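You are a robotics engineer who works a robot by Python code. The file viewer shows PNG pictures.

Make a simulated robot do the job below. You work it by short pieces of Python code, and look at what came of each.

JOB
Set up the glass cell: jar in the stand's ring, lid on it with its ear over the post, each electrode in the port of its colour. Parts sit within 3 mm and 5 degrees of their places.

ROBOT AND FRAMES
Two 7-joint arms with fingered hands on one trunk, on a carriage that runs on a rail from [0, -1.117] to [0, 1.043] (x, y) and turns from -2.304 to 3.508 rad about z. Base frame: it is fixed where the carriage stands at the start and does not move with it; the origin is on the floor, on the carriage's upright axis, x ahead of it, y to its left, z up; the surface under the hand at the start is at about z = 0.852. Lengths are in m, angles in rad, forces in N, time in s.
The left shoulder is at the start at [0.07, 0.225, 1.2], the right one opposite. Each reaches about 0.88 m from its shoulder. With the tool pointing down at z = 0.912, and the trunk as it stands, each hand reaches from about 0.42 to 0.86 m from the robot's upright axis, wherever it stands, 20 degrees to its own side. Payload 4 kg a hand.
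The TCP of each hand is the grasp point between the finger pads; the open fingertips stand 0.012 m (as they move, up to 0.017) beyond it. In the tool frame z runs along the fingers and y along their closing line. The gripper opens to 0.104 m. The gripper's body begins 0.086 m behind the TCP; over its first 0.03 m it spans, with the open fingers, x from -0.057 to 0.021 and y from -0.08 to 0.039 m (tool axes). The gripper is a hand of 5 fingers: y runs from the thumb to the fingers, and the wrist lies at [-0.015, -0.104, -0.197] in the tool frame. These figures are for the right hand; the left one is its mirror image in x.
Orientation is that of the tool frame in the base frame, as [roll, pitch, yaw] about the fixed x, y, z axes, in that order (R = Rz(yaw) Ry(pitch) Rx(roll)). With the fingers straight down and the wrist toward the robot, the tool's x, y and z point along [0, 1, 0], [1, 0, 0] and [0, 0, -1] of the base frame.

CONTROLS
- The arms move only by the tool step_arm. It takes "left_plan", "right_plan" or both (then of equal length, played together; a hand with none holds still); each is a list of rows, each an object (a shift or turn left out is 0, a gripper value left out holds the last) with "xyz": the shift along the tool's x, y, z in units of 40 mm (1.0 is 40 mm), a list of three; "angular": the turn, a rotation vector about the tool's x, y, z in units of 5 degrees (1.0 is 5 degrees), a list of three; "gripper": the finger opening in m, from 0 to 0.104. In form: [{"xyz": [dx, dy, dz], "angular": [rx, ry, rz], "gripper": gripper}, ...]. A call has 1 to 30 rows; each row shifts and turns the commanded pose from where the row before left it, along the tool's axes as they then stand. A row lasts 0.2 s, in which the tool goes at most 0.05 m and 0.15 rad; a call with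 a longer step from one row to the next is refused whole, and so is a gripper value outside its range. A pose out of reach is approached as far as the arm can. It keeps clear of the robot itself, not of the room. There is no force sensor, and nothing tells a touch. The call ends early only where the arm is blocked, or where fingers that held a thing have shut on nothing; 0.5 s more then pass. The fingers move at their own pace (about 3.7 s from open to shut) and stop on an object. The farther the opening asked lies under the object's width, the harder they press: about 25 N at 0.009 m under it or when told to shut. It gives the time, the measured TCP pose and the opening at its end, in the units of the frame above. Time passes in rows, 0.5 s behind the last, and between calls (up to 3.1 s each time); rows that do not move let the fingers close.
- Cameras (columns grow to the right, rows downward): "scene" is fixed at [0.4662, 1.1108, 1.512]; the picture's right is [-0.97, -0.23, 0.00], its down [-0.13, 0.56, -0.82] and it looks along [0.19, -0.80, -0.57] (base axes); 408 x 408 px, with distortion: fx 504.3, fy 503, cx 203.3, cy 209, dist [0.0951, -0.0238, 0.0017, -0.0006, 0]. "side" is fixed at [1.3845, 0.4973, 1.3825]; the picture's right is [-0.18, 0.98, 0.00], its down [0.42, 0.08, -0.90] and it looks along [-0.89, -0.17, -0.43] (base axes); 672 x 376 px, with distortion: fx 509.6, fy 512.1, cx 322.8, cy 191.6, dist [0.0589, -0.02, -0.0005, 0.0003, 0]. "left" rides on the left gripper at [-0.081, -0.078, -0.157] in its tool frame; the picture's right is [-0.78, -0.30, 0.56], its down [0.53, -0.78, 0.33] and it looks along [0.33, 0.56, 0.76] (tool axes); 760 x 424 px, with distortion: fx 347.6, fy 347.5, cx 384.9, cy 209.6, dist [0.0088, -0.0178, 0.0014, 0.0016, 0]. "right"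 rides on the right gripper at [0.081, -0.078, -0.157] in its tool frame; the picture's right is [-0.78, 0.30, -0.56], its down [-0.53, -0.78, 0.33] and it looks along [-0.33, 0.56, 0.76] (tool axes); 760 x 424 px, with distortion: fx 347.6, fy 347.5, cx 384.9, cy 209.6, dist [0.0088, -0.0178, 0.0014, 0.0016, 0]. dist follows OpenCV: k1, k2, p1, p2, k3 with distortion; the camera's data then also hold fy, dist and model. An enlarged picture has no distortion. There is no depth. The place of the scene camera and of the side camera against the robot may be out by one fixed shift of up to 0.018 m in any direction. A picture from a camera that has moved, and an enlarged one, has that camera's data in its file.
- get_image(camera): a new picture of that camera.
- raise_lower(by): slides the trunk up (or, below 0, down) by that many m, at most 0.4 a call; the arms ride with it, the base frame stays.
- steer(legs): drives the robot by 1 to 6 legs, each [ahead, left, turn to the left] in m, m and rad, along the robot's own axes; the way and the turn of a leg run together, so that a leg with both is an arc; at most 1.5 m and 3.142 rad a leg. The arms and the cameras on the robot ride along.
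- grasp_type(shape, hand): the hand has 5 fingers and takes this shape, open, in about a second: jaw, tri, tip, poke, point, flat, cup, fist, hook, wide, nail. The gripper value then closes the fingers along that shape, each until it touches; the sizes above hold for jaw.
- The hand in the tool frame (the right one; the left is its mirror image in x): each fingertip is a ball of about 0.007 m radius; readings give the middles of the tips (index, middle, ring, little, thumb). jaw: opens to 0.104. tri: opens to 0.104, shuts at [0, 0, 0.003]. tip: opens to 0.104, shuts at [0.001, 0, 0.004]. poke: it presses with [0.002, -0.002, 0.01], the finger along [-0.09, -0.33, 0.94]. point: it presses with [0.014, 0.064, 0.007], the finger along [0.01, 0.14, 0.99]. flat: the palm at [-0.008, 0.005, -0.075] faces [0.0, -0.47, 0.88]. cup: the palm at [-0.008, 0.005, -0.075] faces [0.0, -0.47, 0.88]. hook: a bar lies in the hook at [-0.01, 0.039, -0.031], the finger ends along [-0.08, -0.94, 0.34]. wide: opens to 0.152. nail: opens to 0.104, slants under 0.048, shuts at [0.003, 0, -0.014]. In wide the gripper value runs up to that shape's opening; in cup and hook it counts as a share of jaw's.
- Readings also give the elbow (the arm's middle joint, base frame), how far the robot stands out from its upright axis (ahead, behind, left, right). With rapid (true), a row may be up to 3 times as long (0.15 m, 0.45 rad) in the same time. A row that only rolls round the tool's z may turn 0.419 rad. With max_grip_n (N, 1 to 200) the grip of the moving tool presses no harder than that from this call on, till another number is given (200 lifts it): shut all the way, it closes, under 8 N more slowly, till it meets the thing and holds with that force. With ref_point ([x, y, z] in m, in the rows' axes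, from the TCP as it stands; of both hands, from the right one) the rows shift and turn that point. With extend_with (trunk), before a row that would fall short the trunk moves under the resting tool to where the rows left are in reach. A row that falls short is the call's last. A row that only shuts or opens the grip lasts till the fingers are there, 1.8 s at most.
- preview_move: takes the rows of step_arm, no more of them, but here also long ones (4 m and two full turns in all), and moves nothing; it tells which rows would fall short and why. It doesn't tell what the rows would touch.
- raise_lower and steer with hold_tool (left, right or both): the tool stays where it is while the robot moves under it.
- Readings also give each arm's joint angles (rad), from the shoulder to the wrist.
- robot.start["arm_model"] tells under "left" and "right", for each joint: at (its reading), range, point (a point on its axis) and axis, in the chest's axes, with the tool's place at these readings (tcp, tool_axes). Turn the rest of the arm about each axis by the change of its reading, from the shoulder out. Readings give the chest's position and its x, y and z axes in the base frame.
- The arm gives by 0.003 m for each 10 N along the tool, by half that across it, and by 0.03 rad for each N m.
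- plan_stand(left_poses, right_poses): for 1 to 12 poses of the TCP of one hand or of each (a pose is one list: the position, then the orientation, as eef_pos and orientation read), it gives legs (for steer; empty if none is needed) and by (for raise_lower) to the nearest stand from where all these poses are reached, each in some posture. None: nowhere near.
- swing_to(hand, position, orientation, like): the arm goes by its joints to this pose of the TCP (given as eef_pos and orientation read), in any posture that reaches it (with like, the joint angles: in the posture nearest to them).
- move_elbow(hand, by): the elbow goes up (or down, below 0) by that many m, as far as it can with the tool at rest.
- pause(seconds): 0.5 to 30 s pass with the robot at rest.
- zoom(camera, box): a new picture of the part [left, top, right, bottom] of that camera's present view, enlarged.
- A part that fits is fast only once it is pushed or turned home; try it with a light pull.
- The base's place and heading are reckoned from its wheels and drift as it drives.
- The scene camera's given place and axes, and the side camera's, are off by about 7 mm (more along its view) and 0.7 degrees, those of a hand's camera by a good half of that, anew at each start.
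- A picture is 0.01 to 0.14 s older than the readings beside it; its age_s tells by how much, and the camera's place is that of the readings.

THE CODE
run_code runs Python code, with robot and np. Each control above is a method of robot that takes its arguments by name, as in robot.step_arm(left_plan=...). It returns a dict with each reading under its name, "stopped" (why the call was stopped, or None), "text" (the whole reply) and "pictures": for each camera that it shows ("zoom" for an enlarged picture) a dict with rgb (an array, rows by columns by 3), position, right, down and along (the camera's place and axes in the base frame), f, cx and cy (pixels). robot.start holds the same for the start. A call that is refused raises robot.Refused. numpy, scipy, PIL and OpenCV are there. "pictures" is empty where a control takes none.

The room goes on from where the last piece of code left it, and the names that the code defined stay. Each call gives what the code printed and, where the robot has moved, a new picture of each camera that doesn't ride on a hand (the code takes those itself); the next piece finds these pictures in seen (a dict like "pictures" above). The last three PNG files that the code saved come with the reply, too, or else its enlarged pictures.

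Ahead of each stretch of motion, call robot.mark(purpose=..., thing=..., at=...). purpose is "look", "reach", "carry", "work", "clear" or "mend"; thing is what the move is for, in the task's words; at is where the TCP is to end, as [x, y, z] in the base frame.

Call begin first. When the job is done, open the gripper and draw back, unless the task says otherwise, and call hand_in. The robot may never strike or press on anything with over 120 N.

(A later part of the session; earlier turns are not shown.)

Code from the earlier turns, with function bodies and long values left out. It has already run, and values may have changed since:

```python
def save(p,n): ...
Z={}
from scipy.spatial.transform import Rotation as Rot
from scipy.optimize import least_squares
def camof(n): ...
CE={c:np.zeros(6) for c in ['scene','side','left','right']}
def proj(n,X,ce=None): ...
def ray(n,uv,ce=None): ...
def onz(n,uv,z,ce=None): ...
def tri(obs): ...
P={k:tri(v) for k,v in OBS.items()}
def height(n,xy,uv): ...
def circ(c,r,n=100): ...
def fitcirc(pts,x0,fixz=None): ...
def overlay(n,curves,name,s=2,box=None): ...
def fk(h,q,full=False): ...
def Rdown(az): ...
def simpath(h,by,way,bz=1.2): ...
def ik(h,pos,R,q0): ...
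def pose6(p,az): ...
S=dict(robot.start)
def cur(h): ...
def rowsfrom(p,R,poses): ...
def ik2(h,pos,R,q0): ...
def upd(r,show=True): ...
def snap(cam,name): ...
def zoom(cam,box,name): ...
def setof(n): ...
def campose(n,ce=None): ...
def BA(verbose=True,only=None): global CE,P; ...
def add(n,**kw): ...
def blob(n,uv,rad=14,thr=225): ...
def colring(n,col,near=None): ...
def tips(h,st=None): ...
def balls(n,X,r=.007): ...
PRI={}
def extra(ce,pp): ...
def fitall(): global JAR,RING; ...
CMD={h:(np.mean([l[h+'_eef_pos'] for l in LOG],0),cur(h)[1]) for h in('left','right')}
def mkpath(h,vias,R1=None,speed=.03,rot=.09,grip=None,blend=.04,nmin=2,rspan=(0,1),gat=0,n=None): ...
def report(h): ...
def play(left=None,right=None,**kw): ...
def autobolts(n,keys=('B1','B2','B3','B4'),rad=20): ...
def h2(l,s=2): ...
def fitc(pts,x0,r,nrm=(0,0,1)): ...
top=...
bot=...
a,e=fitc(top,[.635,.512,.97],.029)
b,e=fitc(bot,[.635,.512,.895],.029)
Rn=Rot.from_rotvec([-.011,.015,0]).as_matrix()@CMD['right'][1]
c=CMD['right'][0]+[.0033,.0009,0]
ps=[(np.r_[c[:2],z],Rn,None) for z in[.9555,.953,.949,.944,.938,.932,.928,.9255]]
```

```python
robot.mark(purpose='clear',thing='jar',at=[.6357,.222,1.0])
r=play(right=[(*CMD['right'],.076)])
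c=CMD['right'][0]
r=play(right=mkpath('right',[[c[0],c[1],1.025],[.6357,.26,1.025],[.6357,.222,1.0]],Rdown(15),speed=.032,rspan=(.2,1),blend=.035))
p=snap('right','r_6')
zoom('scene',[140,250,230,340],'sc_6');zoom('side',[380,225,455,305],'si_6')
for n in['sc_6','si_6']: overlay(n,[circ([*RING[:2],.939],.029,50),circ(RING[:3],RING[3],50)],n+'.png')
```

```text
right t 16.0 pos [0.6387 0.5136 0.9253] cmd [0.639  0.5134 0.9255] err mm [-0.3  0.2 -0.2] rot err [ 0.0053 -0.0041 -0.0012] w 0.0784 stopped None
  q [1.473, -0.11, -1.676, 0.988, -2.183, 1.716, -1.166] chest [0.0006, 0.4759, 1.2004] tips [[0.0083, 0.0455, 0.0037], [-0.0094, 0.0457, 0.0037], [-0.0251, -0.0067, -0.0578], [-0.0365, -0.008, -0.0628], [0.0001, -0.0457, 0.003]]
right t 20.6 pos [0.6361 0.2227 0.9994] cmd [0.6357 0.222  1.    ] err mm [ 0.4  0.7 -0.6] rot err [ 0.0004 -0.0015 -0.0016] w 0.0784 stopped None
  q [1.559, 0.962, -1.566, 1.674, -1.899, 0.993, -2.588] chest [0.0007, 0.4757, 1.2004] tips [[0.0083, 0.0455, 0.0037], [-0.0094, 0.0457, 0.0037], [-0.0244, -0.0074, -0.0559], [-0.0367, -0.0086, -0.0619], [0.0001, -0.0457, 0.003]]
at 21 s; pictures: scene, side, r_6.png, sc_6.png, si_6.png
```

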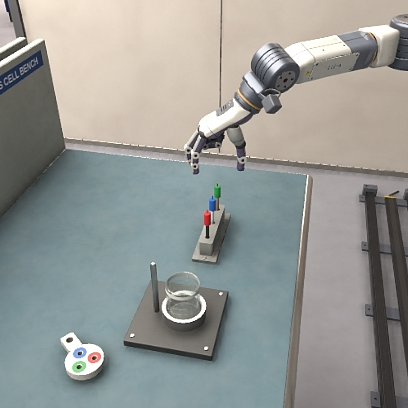

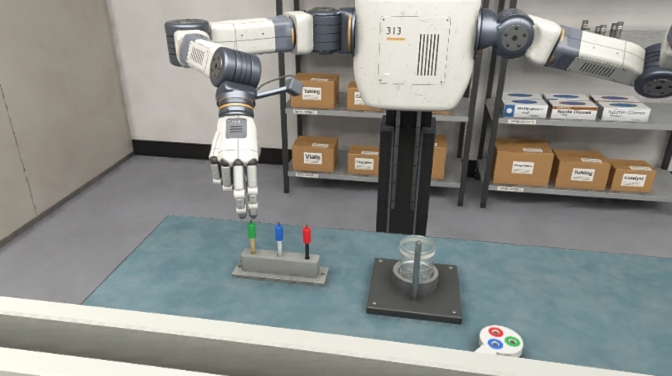

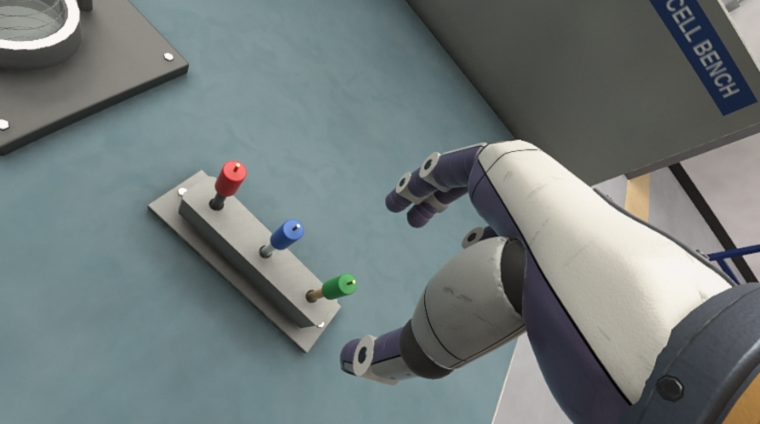

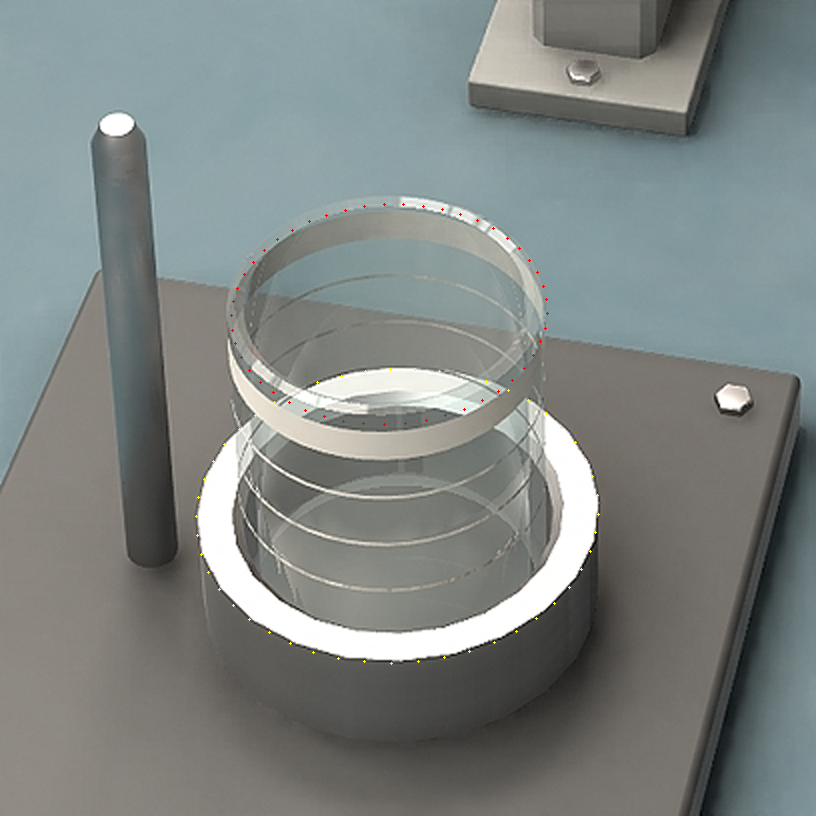

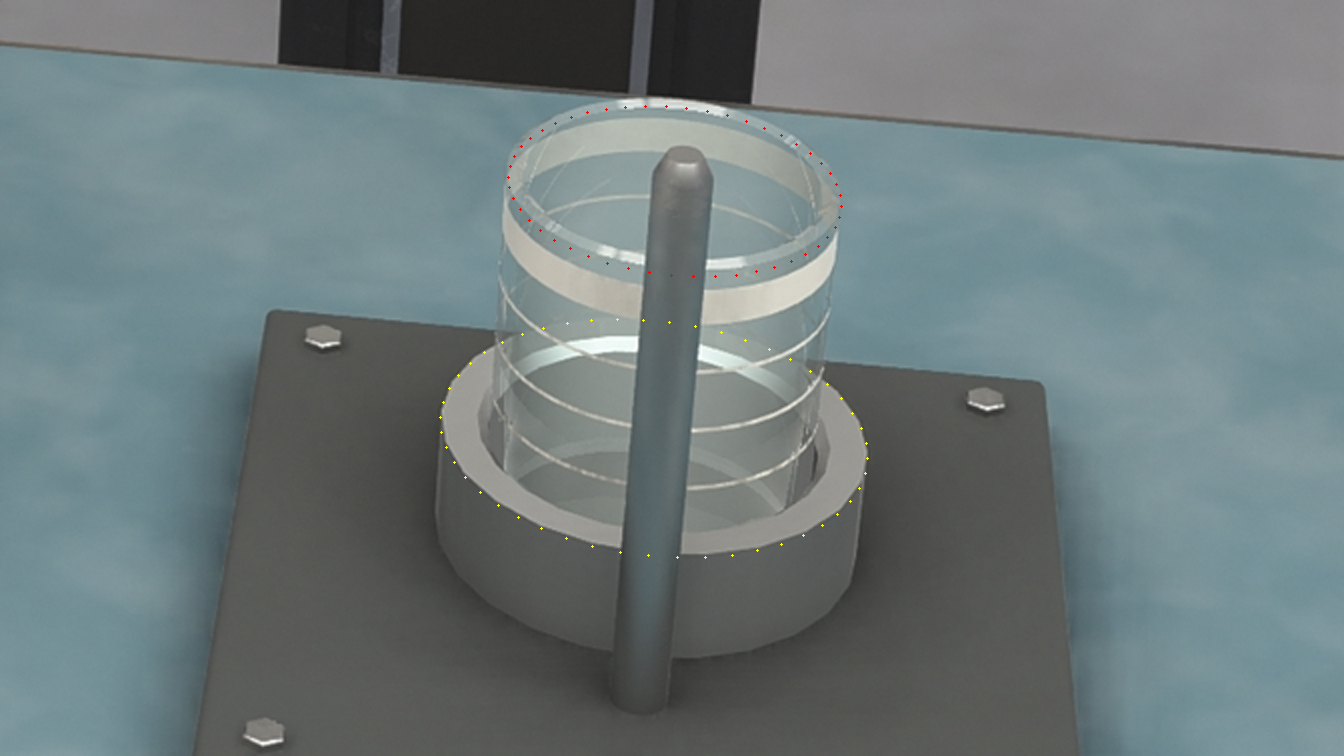

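```python
a,e=fitcirc({'sc_jar':h2([(435,453),(224,310),(610,365),(300,412),(550,425)]),'si_jar':h2([(700,326),(493,245),(874,250),(580,305),(820,303),(680,146)])},[.51,.44,.91,.029]);print(a,e)
b,e=fitcirc({'sc_6':h2([(390,459),(230,370),(541,375),(290,438),(480,440)]),'si_6':h2([(740,322),(502,235),(835,270),(580,298),(660,152)])},[.63,.51,.92,.029]);print(b,e,b[2]-a[2])
JT,e=fitcirc({'sc_6':h2([(390,196),(226,310),(547,305),(385,416),(280,232),(490,225)]),'si_6':h2([(655,97),(505,170),(841,200),(730,271),(580,250)])},[.63,.51,.92,.029]);print(JT,e)
zoom('right',[140,150,380,355],'r_6e');print({k:proj('r_6e',P[k])[0] for k in['tr','tb','tg','hr','hb','hg','rb1','rb2']})
LC=(P['pr']+P['pg']+P['pb'])/3;d=P['ear']-LC;EA=np.degrees(np.arctan2(d[1],d[0]));print(LC,EA,np.linalg.norm(d))
print(robot.preview_move(left_plan=rowsfrom(*CMD['left'],[(LC+[0,0,.08],Rdown(17)),(LC,Rdown(17)),(LC+[0,0,.12],Rdown(17)),([.6357,.5125,1.0],Rdown(55)),([.6357,.5125,.95],Rdown(55))]))['text'])
print(ik2('left',LC+[0,-.475,.07-1.2],Rdown(17),np.array([1.4,.25,-1.45,1.1,.9,-1.3,1.3])))
```

```text
[0.5097 0.4419 0.9158 0.0292] 0.0008015280857830431
[0.6361 0.5126 0.9298 0.0291] 0.0009448894625574376 0.01395196695400891
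[0.636  0.5123 0.9404 0.0292] 0.0010234377383372233
{'tr': array([340.3932,  29.5256]), 'tb': array([463.7431, 154.1409]), 'tg': array([578.6367, 269.1842]), 'hr': array([295.7633, 110.6183]), 'hb': array([396.3758, 208.0684]), 'hg': array([491.0717, 299.5142]), 'rb1': array([225.2508,  84.5128]), 'rb2': array([508.9653, 354.8375])}
[0.7646 0.6385 0.8707] -38.171540746912434 0.05012724669949421
every row is in reach
left fingertips at the last pose, as now bent (base frame): [[0.675, 0.557, 0.948], [0.661, 0.568, 0.947], [0.648, 0.578, 0.951], [0.634, 0.584, 0.97], [0.603, 0.465, 0.949]]
(array([ 1.4238,  0.3513, -1.4802,  0.9984,  0.878 , -1.173 ,  1.0665]), np.float64(6.555595385483777e-05), np.float64(0.7527291051882952))
at 21 s; pictures: scene, side, r_6e.png
```

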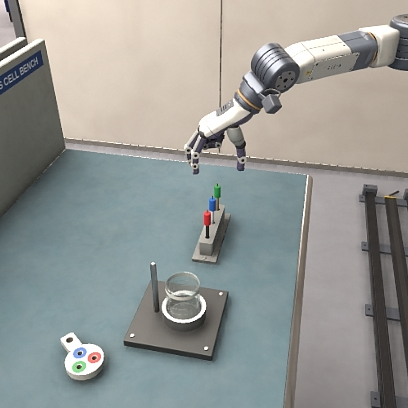

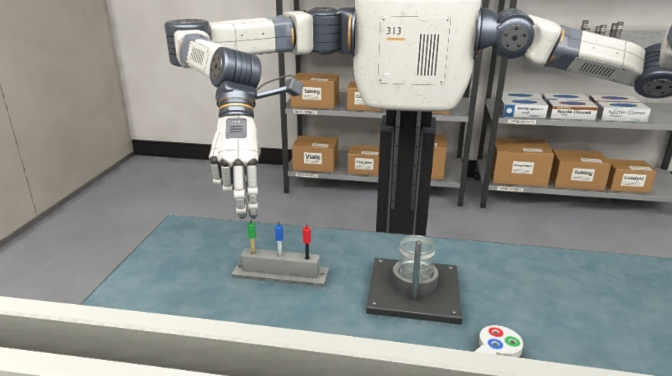

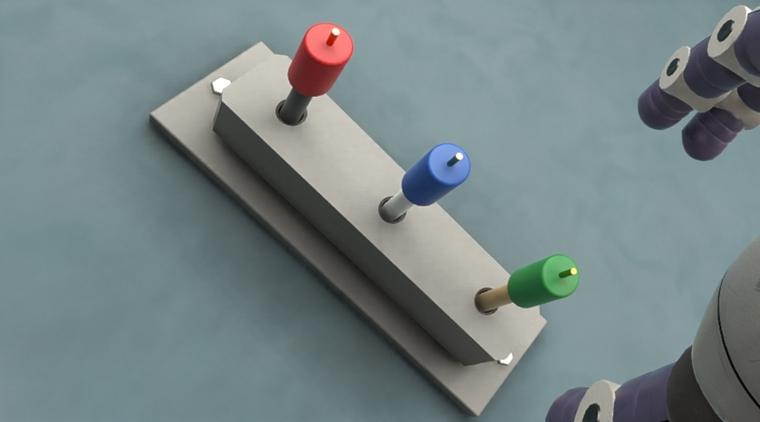

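```python
add('r_6e',tr=(335.5,31.5),tb=(459,156),tg=(574,271),hr=(291.5,112),hb=(392,209.5),hg=(486.5,301),rb1=(221.5,86))
BA(only=['tr','tb','tg','hr','hb','hg','post','pr','pg','pb','ear']);fitall()
LC=(P['pr']+P['pg']+P['pb'])/3
qT=ik2('left',np.r_[LC[:2],.95]-[0,.475,1.2],Rdown(17),np.array([1.4,.25,-1.45,1.1,.9,-1.3,1.3]))[0];q0=np.array(S['left_joint angles'])
for t in np.linspace(0,1,11):
    p,R,pts=fk('left',q0+(qT-q0)*t,True);print(p+[0,.475,1.2],R[:,2],pts[3]+[0,.475,1.2])
```

```text
scene [ 0.0024 -0.0131 -0.0034 -0.005   0.0085  0.0124]
side [-0.0084 -0.0013 -0.0044  0.0033  0.0028  0.0056]
left [ 0.0031 -0.0023  0.0044 -0.0019 -0.0048  0.0022]
right [-0.0029  0.0002 -0.002  -0.0024 -0.0022 -0.0096]
base [-0.0006  0.0006 -0.      0.      0.     -0.0012]
l_0 [ 0.0002 -0.0001  0.0002 -0.0003 -0.0007  0.0004]
r_1 [-0.0001  0.     -0.0003 -0.0002  0.0003 -0.0006]
r_0 [-0.0001  0.0001 -0.0003 -0.0004 -0.0009  0.0001]
r_2 [ 0.      0.0001  0.0002 -0.0004  0.0003 -0.0012]
r_3 [-0.0003 -0.0003 -0.0002  0.0002 -0.001   0.0003]
r_4 [-0.0003  0.0004  0.0007 -0.0002 -0.0002  0.0004]
r_6 [ 0.0006 -0.0003 -0.0001  0.0006  0.0011 -0.0003]
post [0.6854 0.5125 0.9748] [0.0006 0.0006 0.0006] maxres 0.7
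pr [0.7503 0.6326 0.8709] [0.0008 0.0008 0.0007] maxres 1.1
pb [0.7764 0.6289 0.8708] [0.0008 0.0008 0.0007] maxres 0.2
pg [0.7666 0.6533 0.8709] [0.0008 0.0008 0.0007] maxres 0.5
ear [0.8038 0.6073 0.8705] [0.0008 0.0008 0.0008] maxres 1.2
tr [0.6352 0.3225 0.9599] [0.0007 0.0007 0.0007] maxres 0.2
tb [0.6352 0.2726 0.9596] [0.0008 0.0008 0.0007] maxres 0.8
tg [0.6353 0.2224 0.9596] [0.0009 0.0008 0.0007] maxres 0.5
hr [0.6354 0.3223 0.8916] [0.0007 0.0007 0.0008] maxres 0.6
hb [0.6352 0.2725 0.8915] [0.0008 0.0008 0.0008] maxres 0.6
hg [0.6351 0.2224 0.8915] [0.0009 0.0009 0.0008] maxres 0.5
ring [0.6355 0.5125 0.8874 0.0381] 0.0006079318521317462
jar [0.5095 0.4419 0.9263 0.0296] 0.0010805468948291326
[0.3883 0.9797 1.1677] [ 0.0006 -0.001  -1.    ] [0.0787 1.0312 1.1211]
[0.4252 0.9782 1.1201] [-0.0241 -0.1843 -0.9826] [0.0968 1.0211 1.0898]
[0.4675 0.9602 1.0717] [-0.0538 -0.3345 -0.9409] [0.1233 1.0074 1.0633]
[0.5127 0.9257 1.0266] [-0.092  -0.4426 -0.892 ] [0.1565 0.99   1.0437]
[0.5574 0.8775 0.9879] [-0.137  -0.5049 -0.8522] [0.1945 0.9692 1.0326]
[0.5984 0.8208 0.9572] [-0.1817 -0.5211 -0.8339] [0.235  0.9454 1.0311]
[0.6341 0.7626 0.9349] [-0.2156 -0.4926 -0.8431] [0.2755 0.9191 1.0394]
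[0.6653 0.7102 0.9208] [-0.2255 -0.4218 -0.8782] [0.3135 0.8907 1.0574]
[0.6951 0.67   0.916 ] [-0.1985 -0.3121 -0.9291] [0.3469 0.8609 1.0842]
[0.7272 0.6459 0.9238] [-0.1245 -0.1686 -0.9778] [0.3739 0.8302 1.1183]
[0.7644 0.6383 0.95  ] [ 0.  0. -1.] [0.3931 0.7992 1.1582]
at 21 s; pictures: none, as the robot has not moved
```

```python
robot.mark(purpose='reach',thing='lid',at=[float(LC[0]),float(LC[1]),.868])
upd(robot.grasp_type(shape='tri',hand='left'),False)
t=pose6([LC[0],LC[1],.965],17)
r=upd(robot.swing_to(hand='left',position=t[:3],orientation=t[3:],like=qT.tolist()),False)
CMD['left']=(np.array(t[:3]),Rdown(17));report('left')
p=snap('left','l_7')
overlay('l_7',[circ(LC,.03,40),circ(JT[:3],.029,40),np.array([P[k] for k in['ear','post','B3','B4','pr','pg','pb']])]+balls('l_7',tips('left')[[0,1,4]]),'l_7.png')
```

```text
left t 25.8 pos [0.764  0.6382 0.9647] cmd [0.7644 0.6383 0.965 ] err mm [-0.4 -0.1 -0.3] rot err [0.005  0.0009 0.0025] w 0.1021 stopped None
  q [1.429, 0.34, -1.41, 1.002, 0.852, -1.23, 1.031] chest [0.0005, 0.4759, 1.2] tips [[-0.009, 0.0578, 0.0028], [0.0092, 0.0585, 0.004], [0.0252, -0.007, -0.0567], [0.0358, -0.0081, -0.0629], [-0.0001, -0.0606, 0.0015]]
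at 26 s; pictures: scene, side, l_7.png
```

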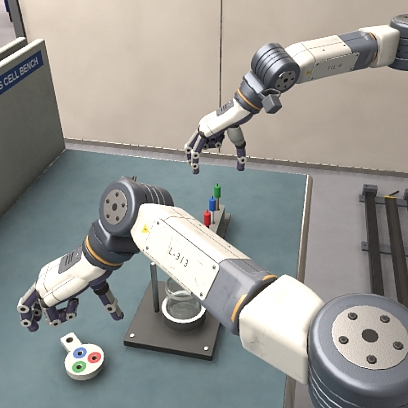

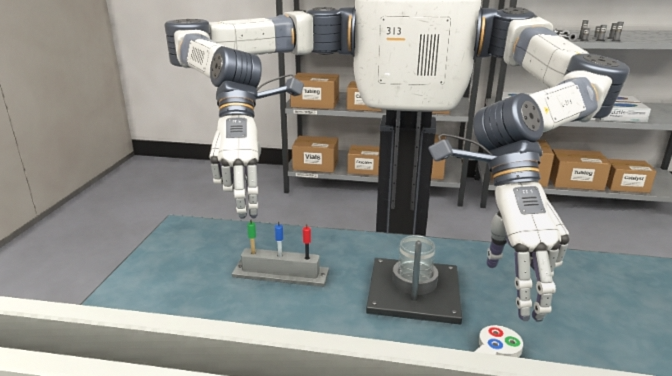

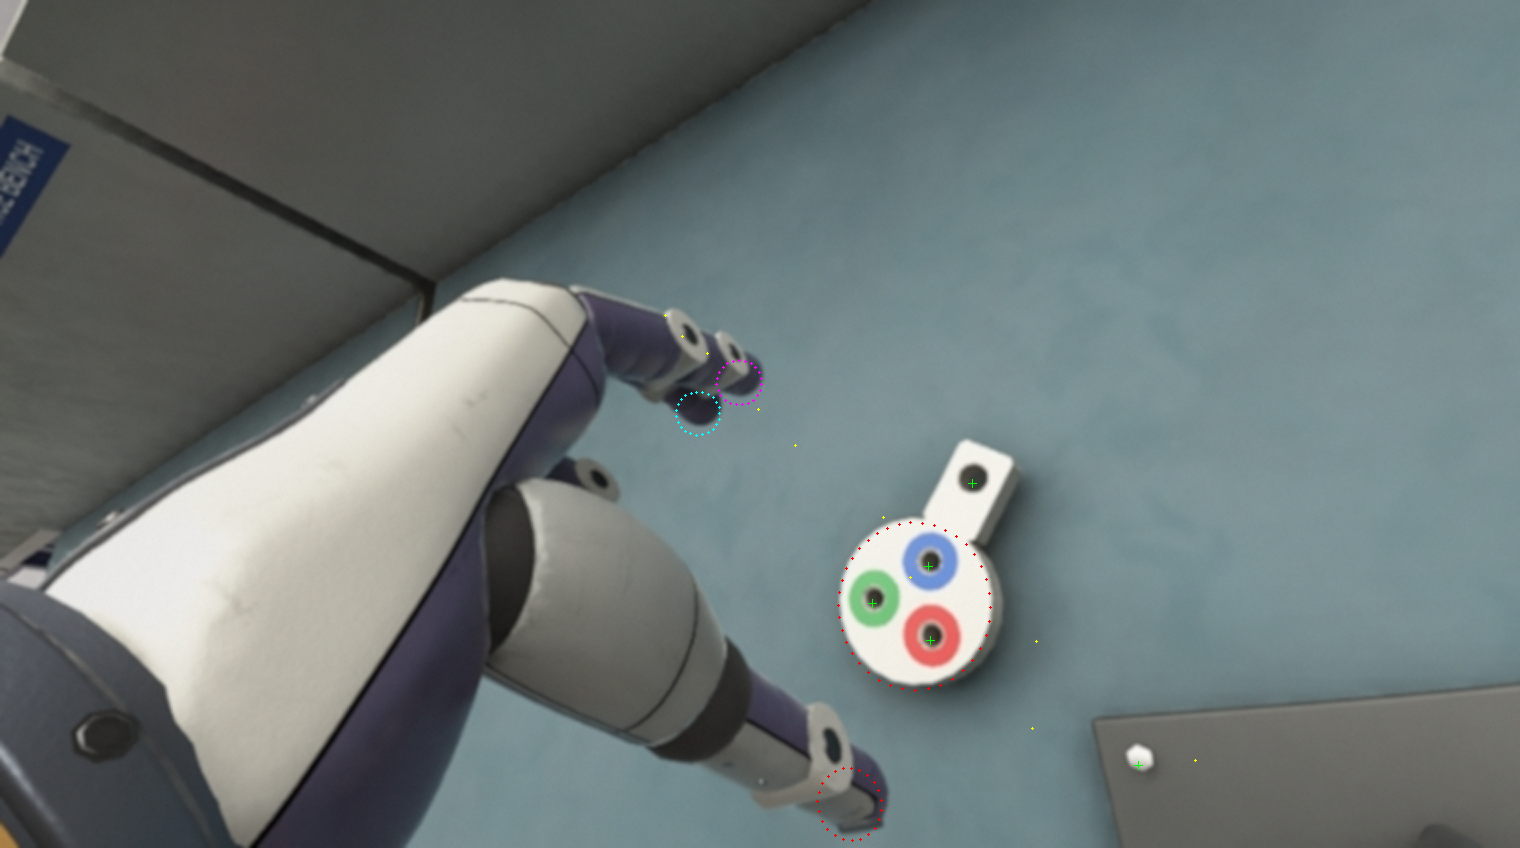

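```python
zoom('left',[400,210,590,390],'l_7l')
add('l_7l',**{'p'+c:colring('l_7l',c,proj('l_7l',P['p'+c])[0]) for c in 'rgb'});autobolts('l_7l',('B3',),24)
add('l_7',ear=h2([(973,478)])[0])
T=tips('left')
for k,i in [('T7i',0),('T7m',1)]: PRI[k]=(T[i],.001);P[k]=T[i].copy()
add('l_7',T7i=h2([(740.5,374)])[0],T7m=h2([(700,405)])[0])
BA(only=['post','pr','pg','pb','ear']);LC=(P['pr']+P['pg']+P['pb'])/3
print(robot.preview_move(left_plan=rowsfrom(*CMD['left'],[(LC,Rdown(21)),(LC+[0,0,.13],Rdown(21)),([.6357,.5125,1.0],Rdown(61)),([.6357,.5125,.945],Rdown(61))]))['text'])
g=np.r_[LC[:2],.868]+Rdown(21)[:,1]*.0012
r=play(left=mkpath('left',[g],Rdown(21),speed=.02,grip=.08,rspan=(0,.6)))
zoom('scene',[40,310,130,400],'sc_8');zoom('left',[300,170,500,400],'l_8l');zoom('side',[455,296,545,376],'si_8')
```

```text
B3 [551.7428 402.5981] [555.5758 388.0364]
scene [ 0.0039 -0.0132 -0.0042 -0.0052  0.0069  0.01  ]
side [-0.006  -0.001  -0.0055  0.0032 -0.0004  0.0043]
left [ 0.0017 -0.0003  0.0033 -0.0004 -0.0024  0.0064]
right [-0.0027  0.0008 -0.0021 -0.0019 -0.0032 -0.012 ]
base [ 0.0001 -0.0032 -0.      0.      0.      0.0036]
l_0 [ 0.0004 -0.0004  0.0005 -0.0008 -0.0014 -0.0018]
r_1 [-0.0001 -0.0001 -0.0005  0.     -0.0001 -0.0007]
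r_0 [-0.0002  0.0002 -0.0005 -0.0008 -0.0013  0.0003]
r_2 [ 0.0001  0.0002  0.0002 -0.0004  0.0005 -0.001 ]
r_3 [-0.0003 -0.0002 -0.0001  0.0001 -0.0008  0.0002]
r_4 [-0.0004  0.0004  0.0009  0.     -0.0001  0.0001]
r_6 [ 0.0009 -0.0004  0.      0.0008  0.0014 -0.0003]
l_7 [-0.0003  0.0004 -0.0003  0.0008  0.001   0.003 ]
post [0.6851 0.5125 0.9744] [0.0005 0.0005 0.0006] maxres 0.8
pr [0.7495 0.633  0.8703] [0.0006 0.0006 0.0007] maxres 1.4
pb [0.7756 0.6293 0.8701] [0.0006 0.0006 0.0007] maxres 0.5
pg [0.7658 0.6538 0.8703] [0.0006 0.0006 0.0007] maxres 0.8
ear [0.8032 0.6078 0.8698] [0.0006 0.0006 0.0007] maxres 1.0
every row is in reach
left fingertips at the last pose, as now bent (base frame): [[0.672, 0.559, 0.942], [0.656, 0.568, 0.941], [0.61, 0.519, 1.001], [0.6, 0.523, 1.007], [0.607, 0.46, 0.943]]
left t 27.6 pos [0.7651 0.6379 0.8646] cmd [0.7648 0.6392 0.868 ] err mm [ 0.3 -1.3 -3.4] rot err [ 0.0015 -0.0011 -0.0013] w 0.0803 stopped None
  q [1.285, 0.276, -1.428, 0.878, 0.737, -1.112, 1.133] chest [0.0006, 0.4759, 1.2] tips [[-0.0092, 0.0474, 0.0036], [0.0091, 0.0464, 0.0043], [0.0252, -0.007, -0.0567], [0.0369, -0.0082, -0.0607], [0.0001, -0.048, 0.0028]]
at 28 s; pictures: scene, side, sc_8.png, l_8l.png, si_8.png
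```

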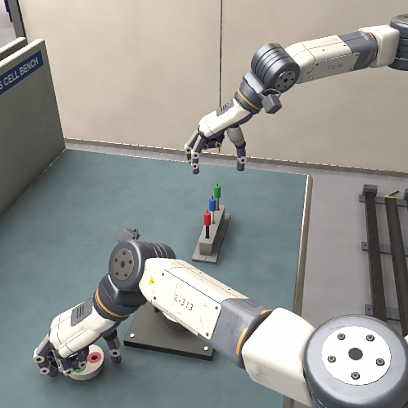

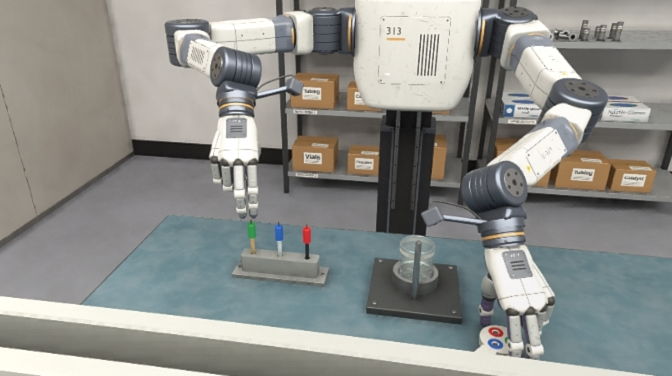

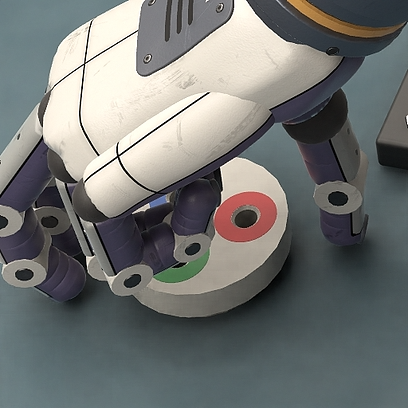

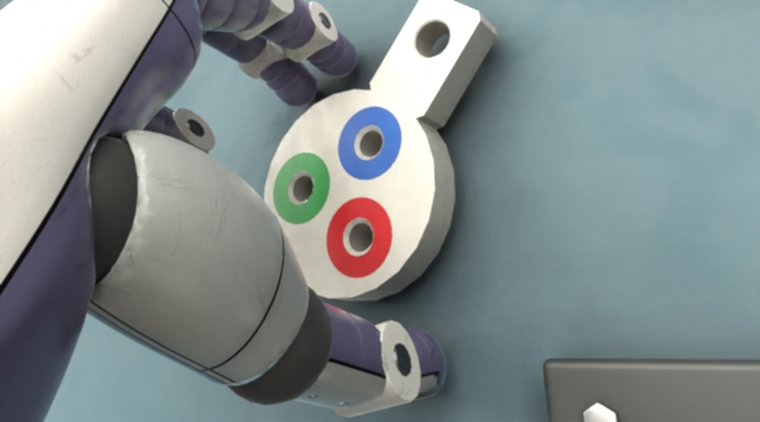

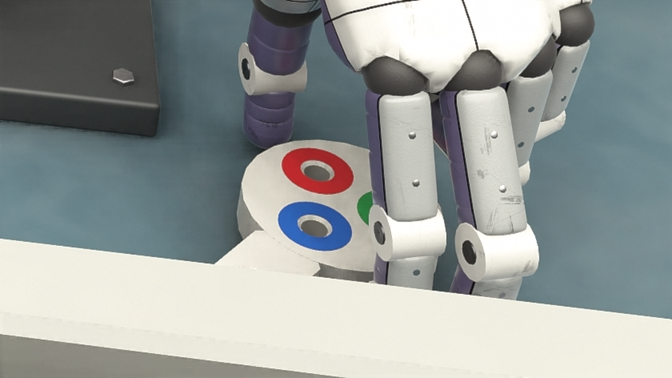

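```python
add('l_8l',**{'p'+c:colring('l_8l',c,proj('l_8l',P['p'+c])[0]) for c in 'rgb'},ear=(432.5,38.5))
BA(only=['post','pr','pg','pb','ear'])
def tcpfrompic(n,h):
    R=cur(h)[1];return Z[n]['position']-R@np.array([.081*(1 if h=='right' else -1),-.078,-.157])
print(tcpfrompic('l_8l','left'),tcpfrompic('l_7l','left'))
print(tips('left'))
for n in['sc_8','si_8','l_8l']: overlay(n,balls(n,tips('left')[[0,1,4]]),n+'.png')
```

```text
scene [ 0.0037 -0.0132 -0.0038 -0.0052  0.007   0.0106]
side [-0.0063 -0.0013 -0.0051  0.0029  0.      0.0045]
left [ 0.0019  0.0002  0.0038 -0.     -0.0026  0.0053]
right [-0.0028  0.0007 -0.0021 -0.0017 -0.003  -0.0114]
base [ 0.0001 -0.0027 -0.      0.      0.      0.0028]
l_0 [ 0.0003 -0.0006  0.0004 -0.0006 -0.0016 -0.0013]
r_1 [-0.0001 -0.0001 -0.0005 -0.0001  0.     -0.0007]
r_0 [-0.0003  0.0002 -0.0006 -0.0007 -0.0015  0.0003]
r_2 [ 0.0001  0.0002  0.0002 -0.0004  0.0005 -0.0009]
r_3 [-0.0003 -0.0002 -0.0001  0.0001 -0.0008  0.0003]
r_4 [-0.0003  0.0004  0.0008 -0.     -0.0002  0.0001]
r_6 [ 0.0008 -0.0004  0.      0.0008  0.0014 -0.0004]
l_7 [-0.0004  0.0002 -0.0005  0.0012  0.0009  0.0032]
l_8 [ 0.0002  0.0004  0.0004 -0.0006  0.0003 -0.0006]
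post [0.6851 0.5126 0.9745] [0.0005 0.0005 0.0006] maxres 0.8
pr [0.7497 0.633  0.8705] [0.0006 0.0006 0.0007] maxres 1.5
pb [0.7758 0.6293 0.8703] [0.0006 0.0006 0.0007] maxres 0.6
pg [0.766  0.6537 0.8705] [0.0006 0.0006 0.0007] maxres 0.8
ear [0.8034 0.6077 0.8699] [0.0006 0.0006 0.0007] maxres 1.0
[0.7643 0.6375 0.867 ] [0.7572 0.6399 0.9649]
[[0.8127 0.6462 0.8611]
 [0.8052 0.663  0.8604]
 [0.7495 0.6589 0.9213]
 [0.7442 0.6693 0.9253]
 [0.7202 0.6209 0.8617]]
at 28 s; pictures: sc_8.png, si_8.png, l_8l.png
```

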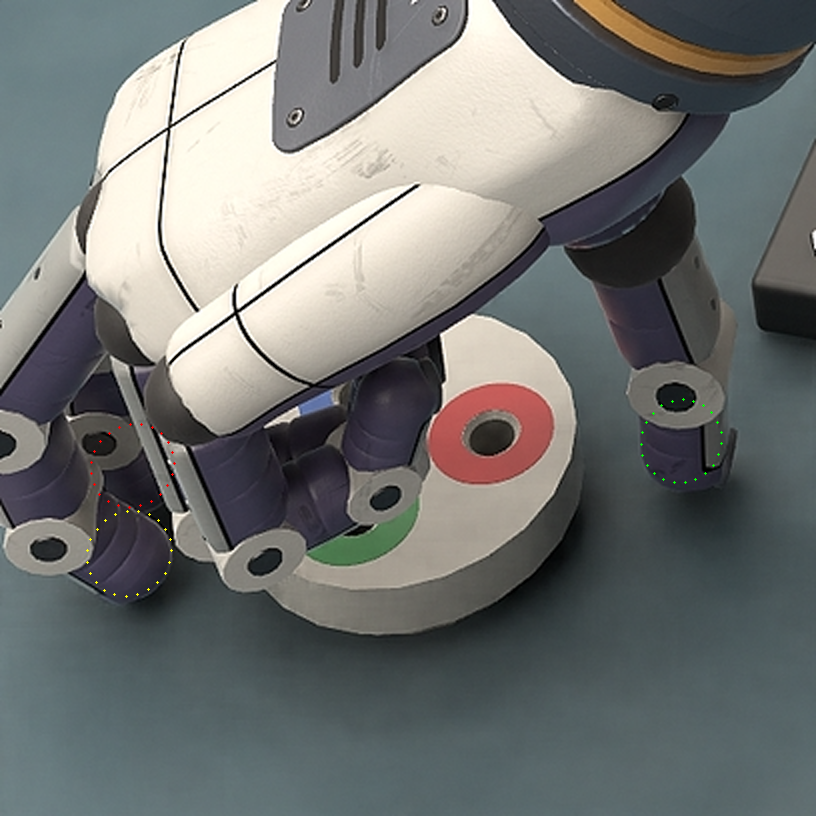

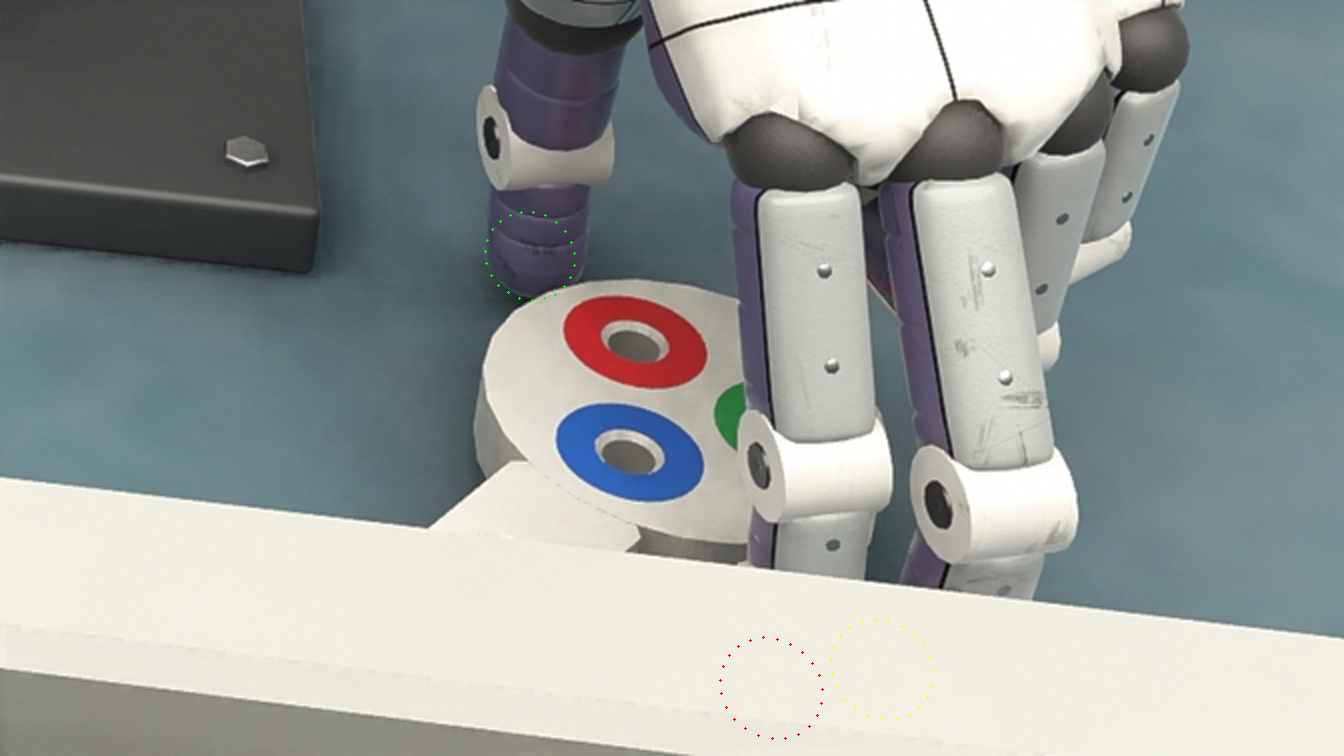

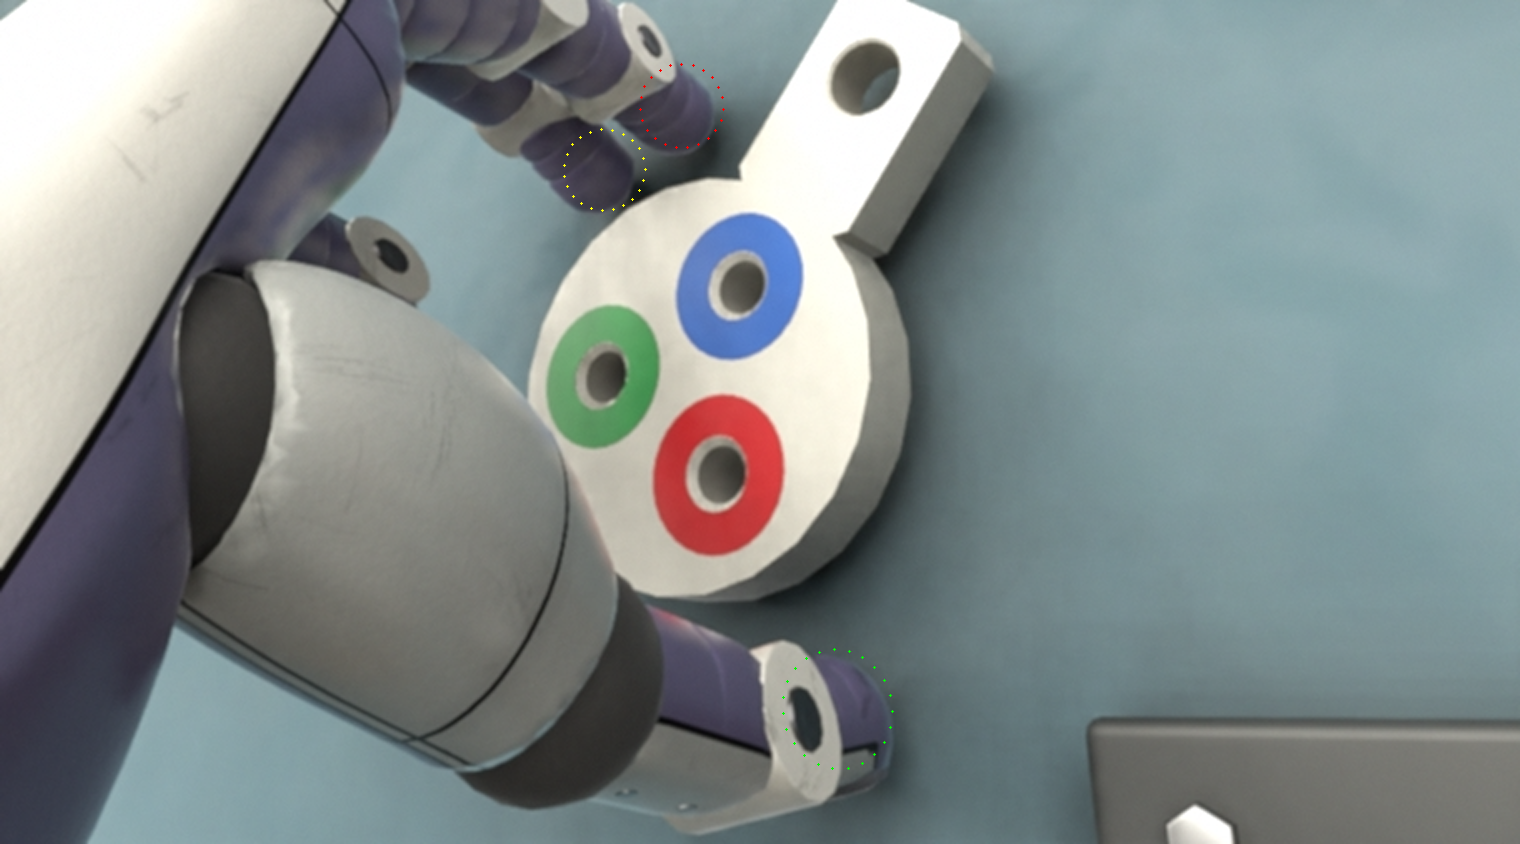

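```python
c=CMD['left'][0]+[0,.0008,.002]
r=play(left=[(c,CMD['left'][1],.046),(c,CMD['left'][1],.046),(c,CMD['left'][1],.046)],max_grip_n=14)
# lid model
LC=(P['pr']+P['pg']+P['pb'])/3;d=P['ear']-LC;EA=np.arctan2(d[1],d[0]);Rl=Rot.from_euler('z',EA).as_matrix()
LM={k:Rl.T@(P[k]-LC)*[1,1,0] for k in['pr','pg','pb','ear']};print(LM)
zoom('scene',[40,310,130,400],'sc_9');zoom('left',[300,170,500,400],'l_9l');zoom('side',[455,296,545,376],'si_9')
```

```text
left t 28.7 pos [0.7626 0.6402 0.8685] cmd [0.7648 0.64   0.87  ] err mm [-2.2  0.2 -1.5] rot err [ 0.0015 -0.0011 -0.0013] w 0.0522 stopped None
  q [1.288, 0.281, -1.426, 0.887, 0.737, -1.119, 1.131] chest [0.0006, 0.4759, 1.2] tips [[-0.0087, 0.0346, 0.0036], [0.0091, 0.0327, 0.0038], [0.0245, -0.007, -0.0591], [0.0353, -0.0077, -0.0655], [0.0002, -0.0353, 0.0025]]
{'pr': array([-0.0076, -0.0132,  0.    ]), 'pg': array([-0.0076,  0.0132,  0.    ]), 'pb': array([ 0.0152, -0.    , -0.    ]), 'ear': array([ 0.0503, -0.    , -0.    ])}
at 29 s; pictures: scene, side, sc_9.png, l_9l.png, si_9.png
```

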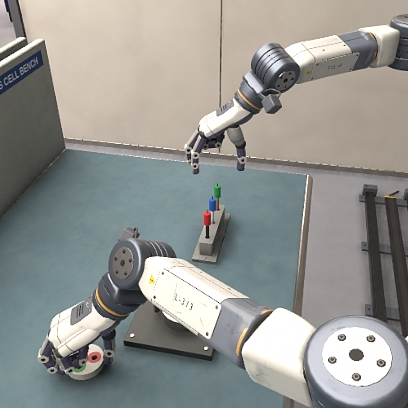

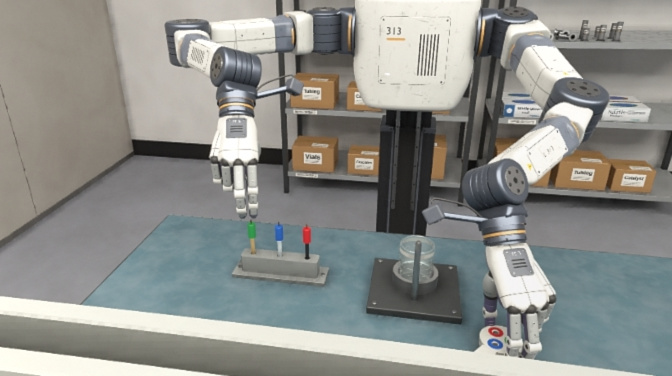

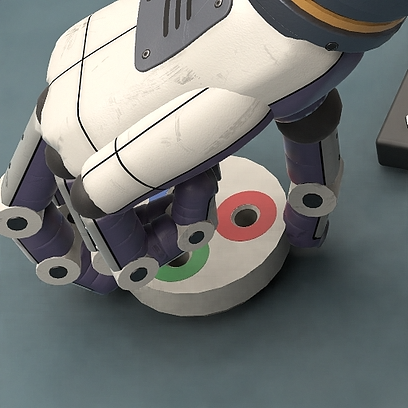

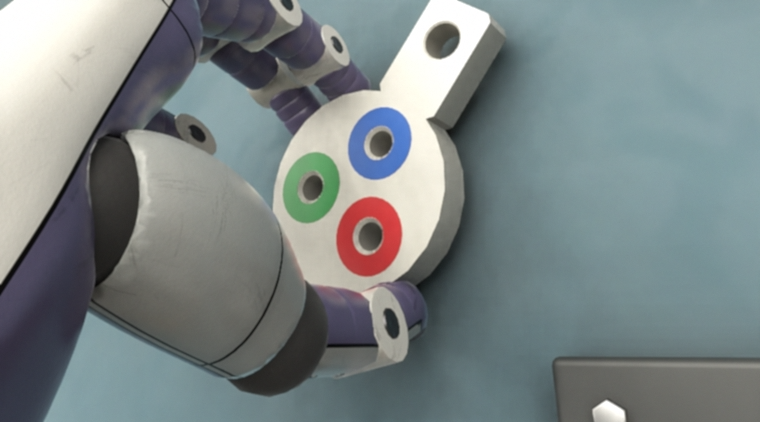

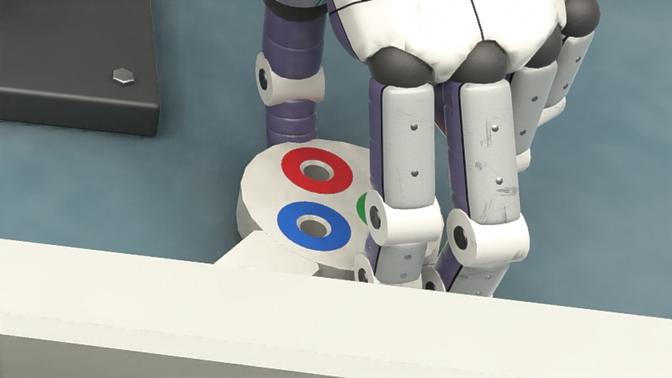

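```python
robot.mark(purpose='carry',thing='lid',at=[.636,.5125,.95])
c=CMD['left'][0]
r=play(left=mkpath('left',[[c[0],c[1],1.02],[.6362,.5135,1.015],[.6362,.5135,.996]],Rdown(59.2),speed=.026,rspan=(.15,.9),blend=.06))
p=snap('left','l_10')
zoom('scene',[135,215,235,315],'sc_10');zoom('left',[330,155,480,345],'l_10l');zoom('side',[385,200,455,270],'si_10')
```

```text
left t 32.4 pos [0.6388 0.5151 0.9972] cmd [0.6362 0.5135 0.996 ] err mm [2.6 1.6 1.2] rot err [-0.0012  0.003  -0.001 ] w 0.0506 stopped None
  q [1.571, 0.075, -1.59, 1.178, 1.014, -1.881, 2.044] chest [0.0001, 0.4756, 1.2006] tips [[-0.0088, 0.0337, 0.0037], [0.0093, 0.0319, 0.0047], [0.0246, -0.0045, -0.0657], [0.0364, -0.0054, -0.0704], [0.0002, -0.0353, 0.0025]]
at 32 s; pictures: scene, side, sc_10.png, l_10l.png, si_10.png
```

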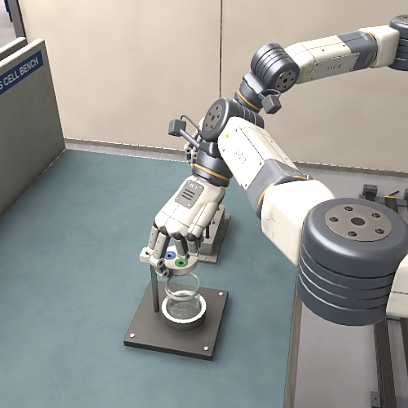

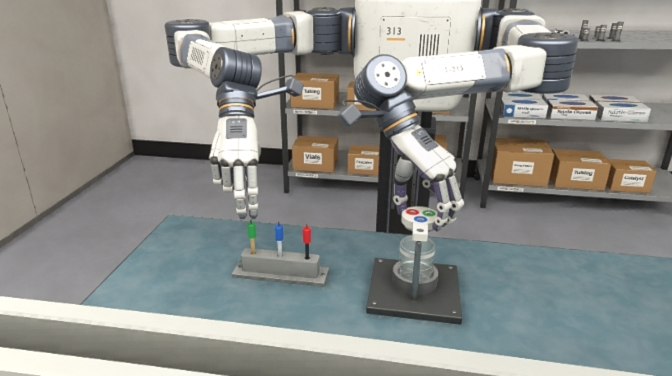

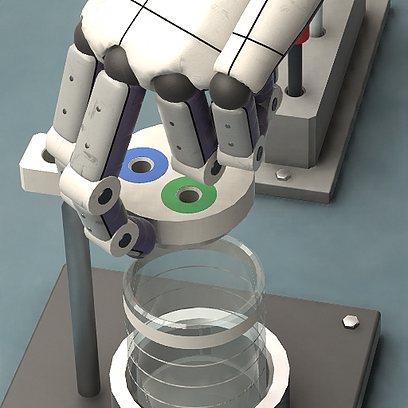

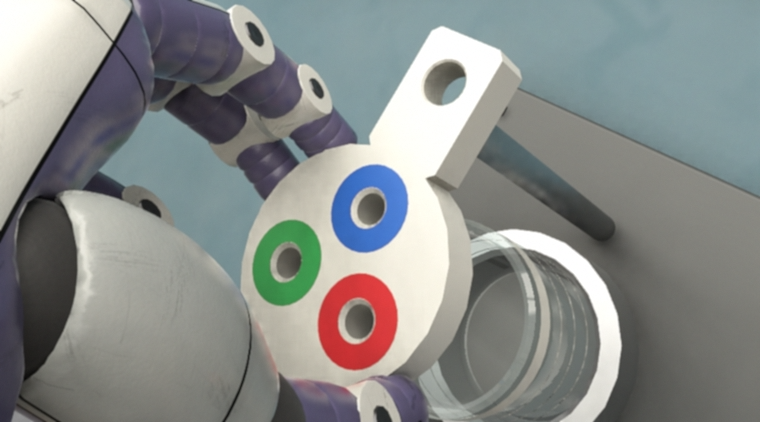

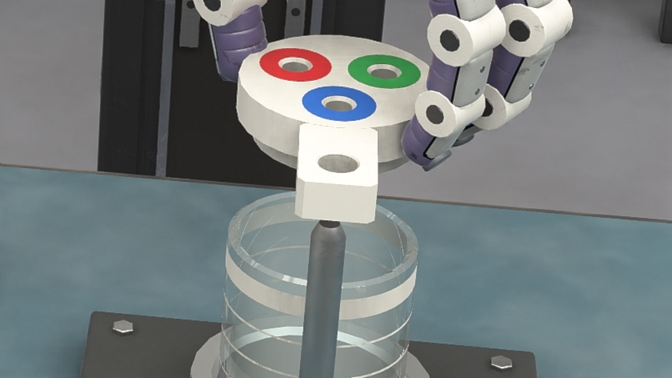

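```python
def fitlid(obs,x0,free=None):
    def f(x):
        R=Rot.from_rotvec(x[3:6]).as_matrix();ce=dict(CE)
        if free: ce[free]=x[6:]
        r=[(proj(n,x[:3]+R@LM[k],ce)[0]-uv)/s for n,k,uv,s in obs]
        return np.concatenate(r+[x[6:]/([.001]*3+[.003]*3)])
    s=least_squares(f,np.r_[x0,np.zeros(9)],x_scale=.01);R=Rot.from_rotvec(s.x[3:6]).as_matrix()
    print('lid',s.x[:3],'rot deg',np.degrees(s.x[3:6]),'ear',s.x[:3]+R@LM['ear'],'res',np.round(s.fun,1),'sd',np.sqrt(np.diag(np.linalg.inv(s.jac.T@s.jac)))[:6]);return s.x[:3],R
obs=[(n,'p'+c,colring(n,c),.6) for n in['l_10l','si_10'] for c in 'rgb']+[('l_10l','ear',(445,81.5),.8),('si_10','ear',(338.5,163),.8),('sc_10','pg',(189,193.5),.8),('sc_10','pb',(142,164),.8)]
lp,lR=fitlid(obs,[.636,.512,.998],'l_10');print(P['post'],JT)
JT,e=fitcirc({'sc_6':h2([(390,196),(226,310),(547,305),(385,416),(280,232),(490,225)]),'si_6':h2([(655,97),(505,170),(841,200),(730,271),(580,250)])},[.63,.51,.92,.029]);print(JT,e)
print(tri([('sc_6',h2([(117,124)])[0]),('si_6',h2([(683,155)])[0])]))
```

```text
lid [0.6401 0.5128 0.9982] rot deg [-0.078   0.6544  0.2828] ear [0.6903 0.5131 0.9976] res [ 0.5 -0.  -0.4  0.3  0.4 -0.2 -0.1 -0.7  0.2 -0.3  0.2  0.6 -0.6  0.  -0.9 -0.3  0.1  0.5 -0.9  0.7 -0.   0.5 -0.1 -0.4 -0.2 -0.5] sd [0.0002 0.0001 0.0001 0.0086 0.0044 0.0034]
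[0.6851 0.5126 0.9745] [0.636  0.5123 0.9404 0.0292]
[0.6355 0.5122 0.94   0.0292] 0.0010066165439526695
[0.685  0.5122 0.9746]
at 32 s; pictures: none, as the robot has not moved
```

```python
c0,R0_=CMD['left'];Rn=Rot.from_rotvec([0,-.009,-.003]).as_matrix()@R0_
d=np.array([-.005,-.0006,0])
ps=[(c0+d*w+[0,0,-dz],Rn,None) for w,dz in[(.7,.001),(1,.003),(1,.006),(1,.009),(1,.013),(1,.017),(1,.023),(1,.029),(1,.034)]]
r=play(left=ps)
zoom('scene',[135,235,235,335],'sc_11');zoom('left',[330,155,480,345],'l_11l');zoom('side',[385,215,455,285],'si_11')
```

```text
left t 34.5 pos [0.632  0.5139 0.9622] cmd [0.6312 0.5129 0.962 ] err mm [0.8 1.  0.2] rot err [0.0014 0.0024 0.001 ] w 0.0508 stopped None
  q [1.55, 0.08, -1.672, 1.213, 1.035, -1.822, 2.117] chest [0.0005, 0.4742, 1.2003] tips [[-0.0088, 0.0337, 0.0037], [0.0093, 0.0319, 0.0047], [0.0246, -0.0045, -0.0657], [0.0364, -0.0054, -0.0704], [-0.0012, -0.0353, 0.0032]]
at 35 s; pictures: scene, side, sc_11.png, l_11l.png, si_11.png
```

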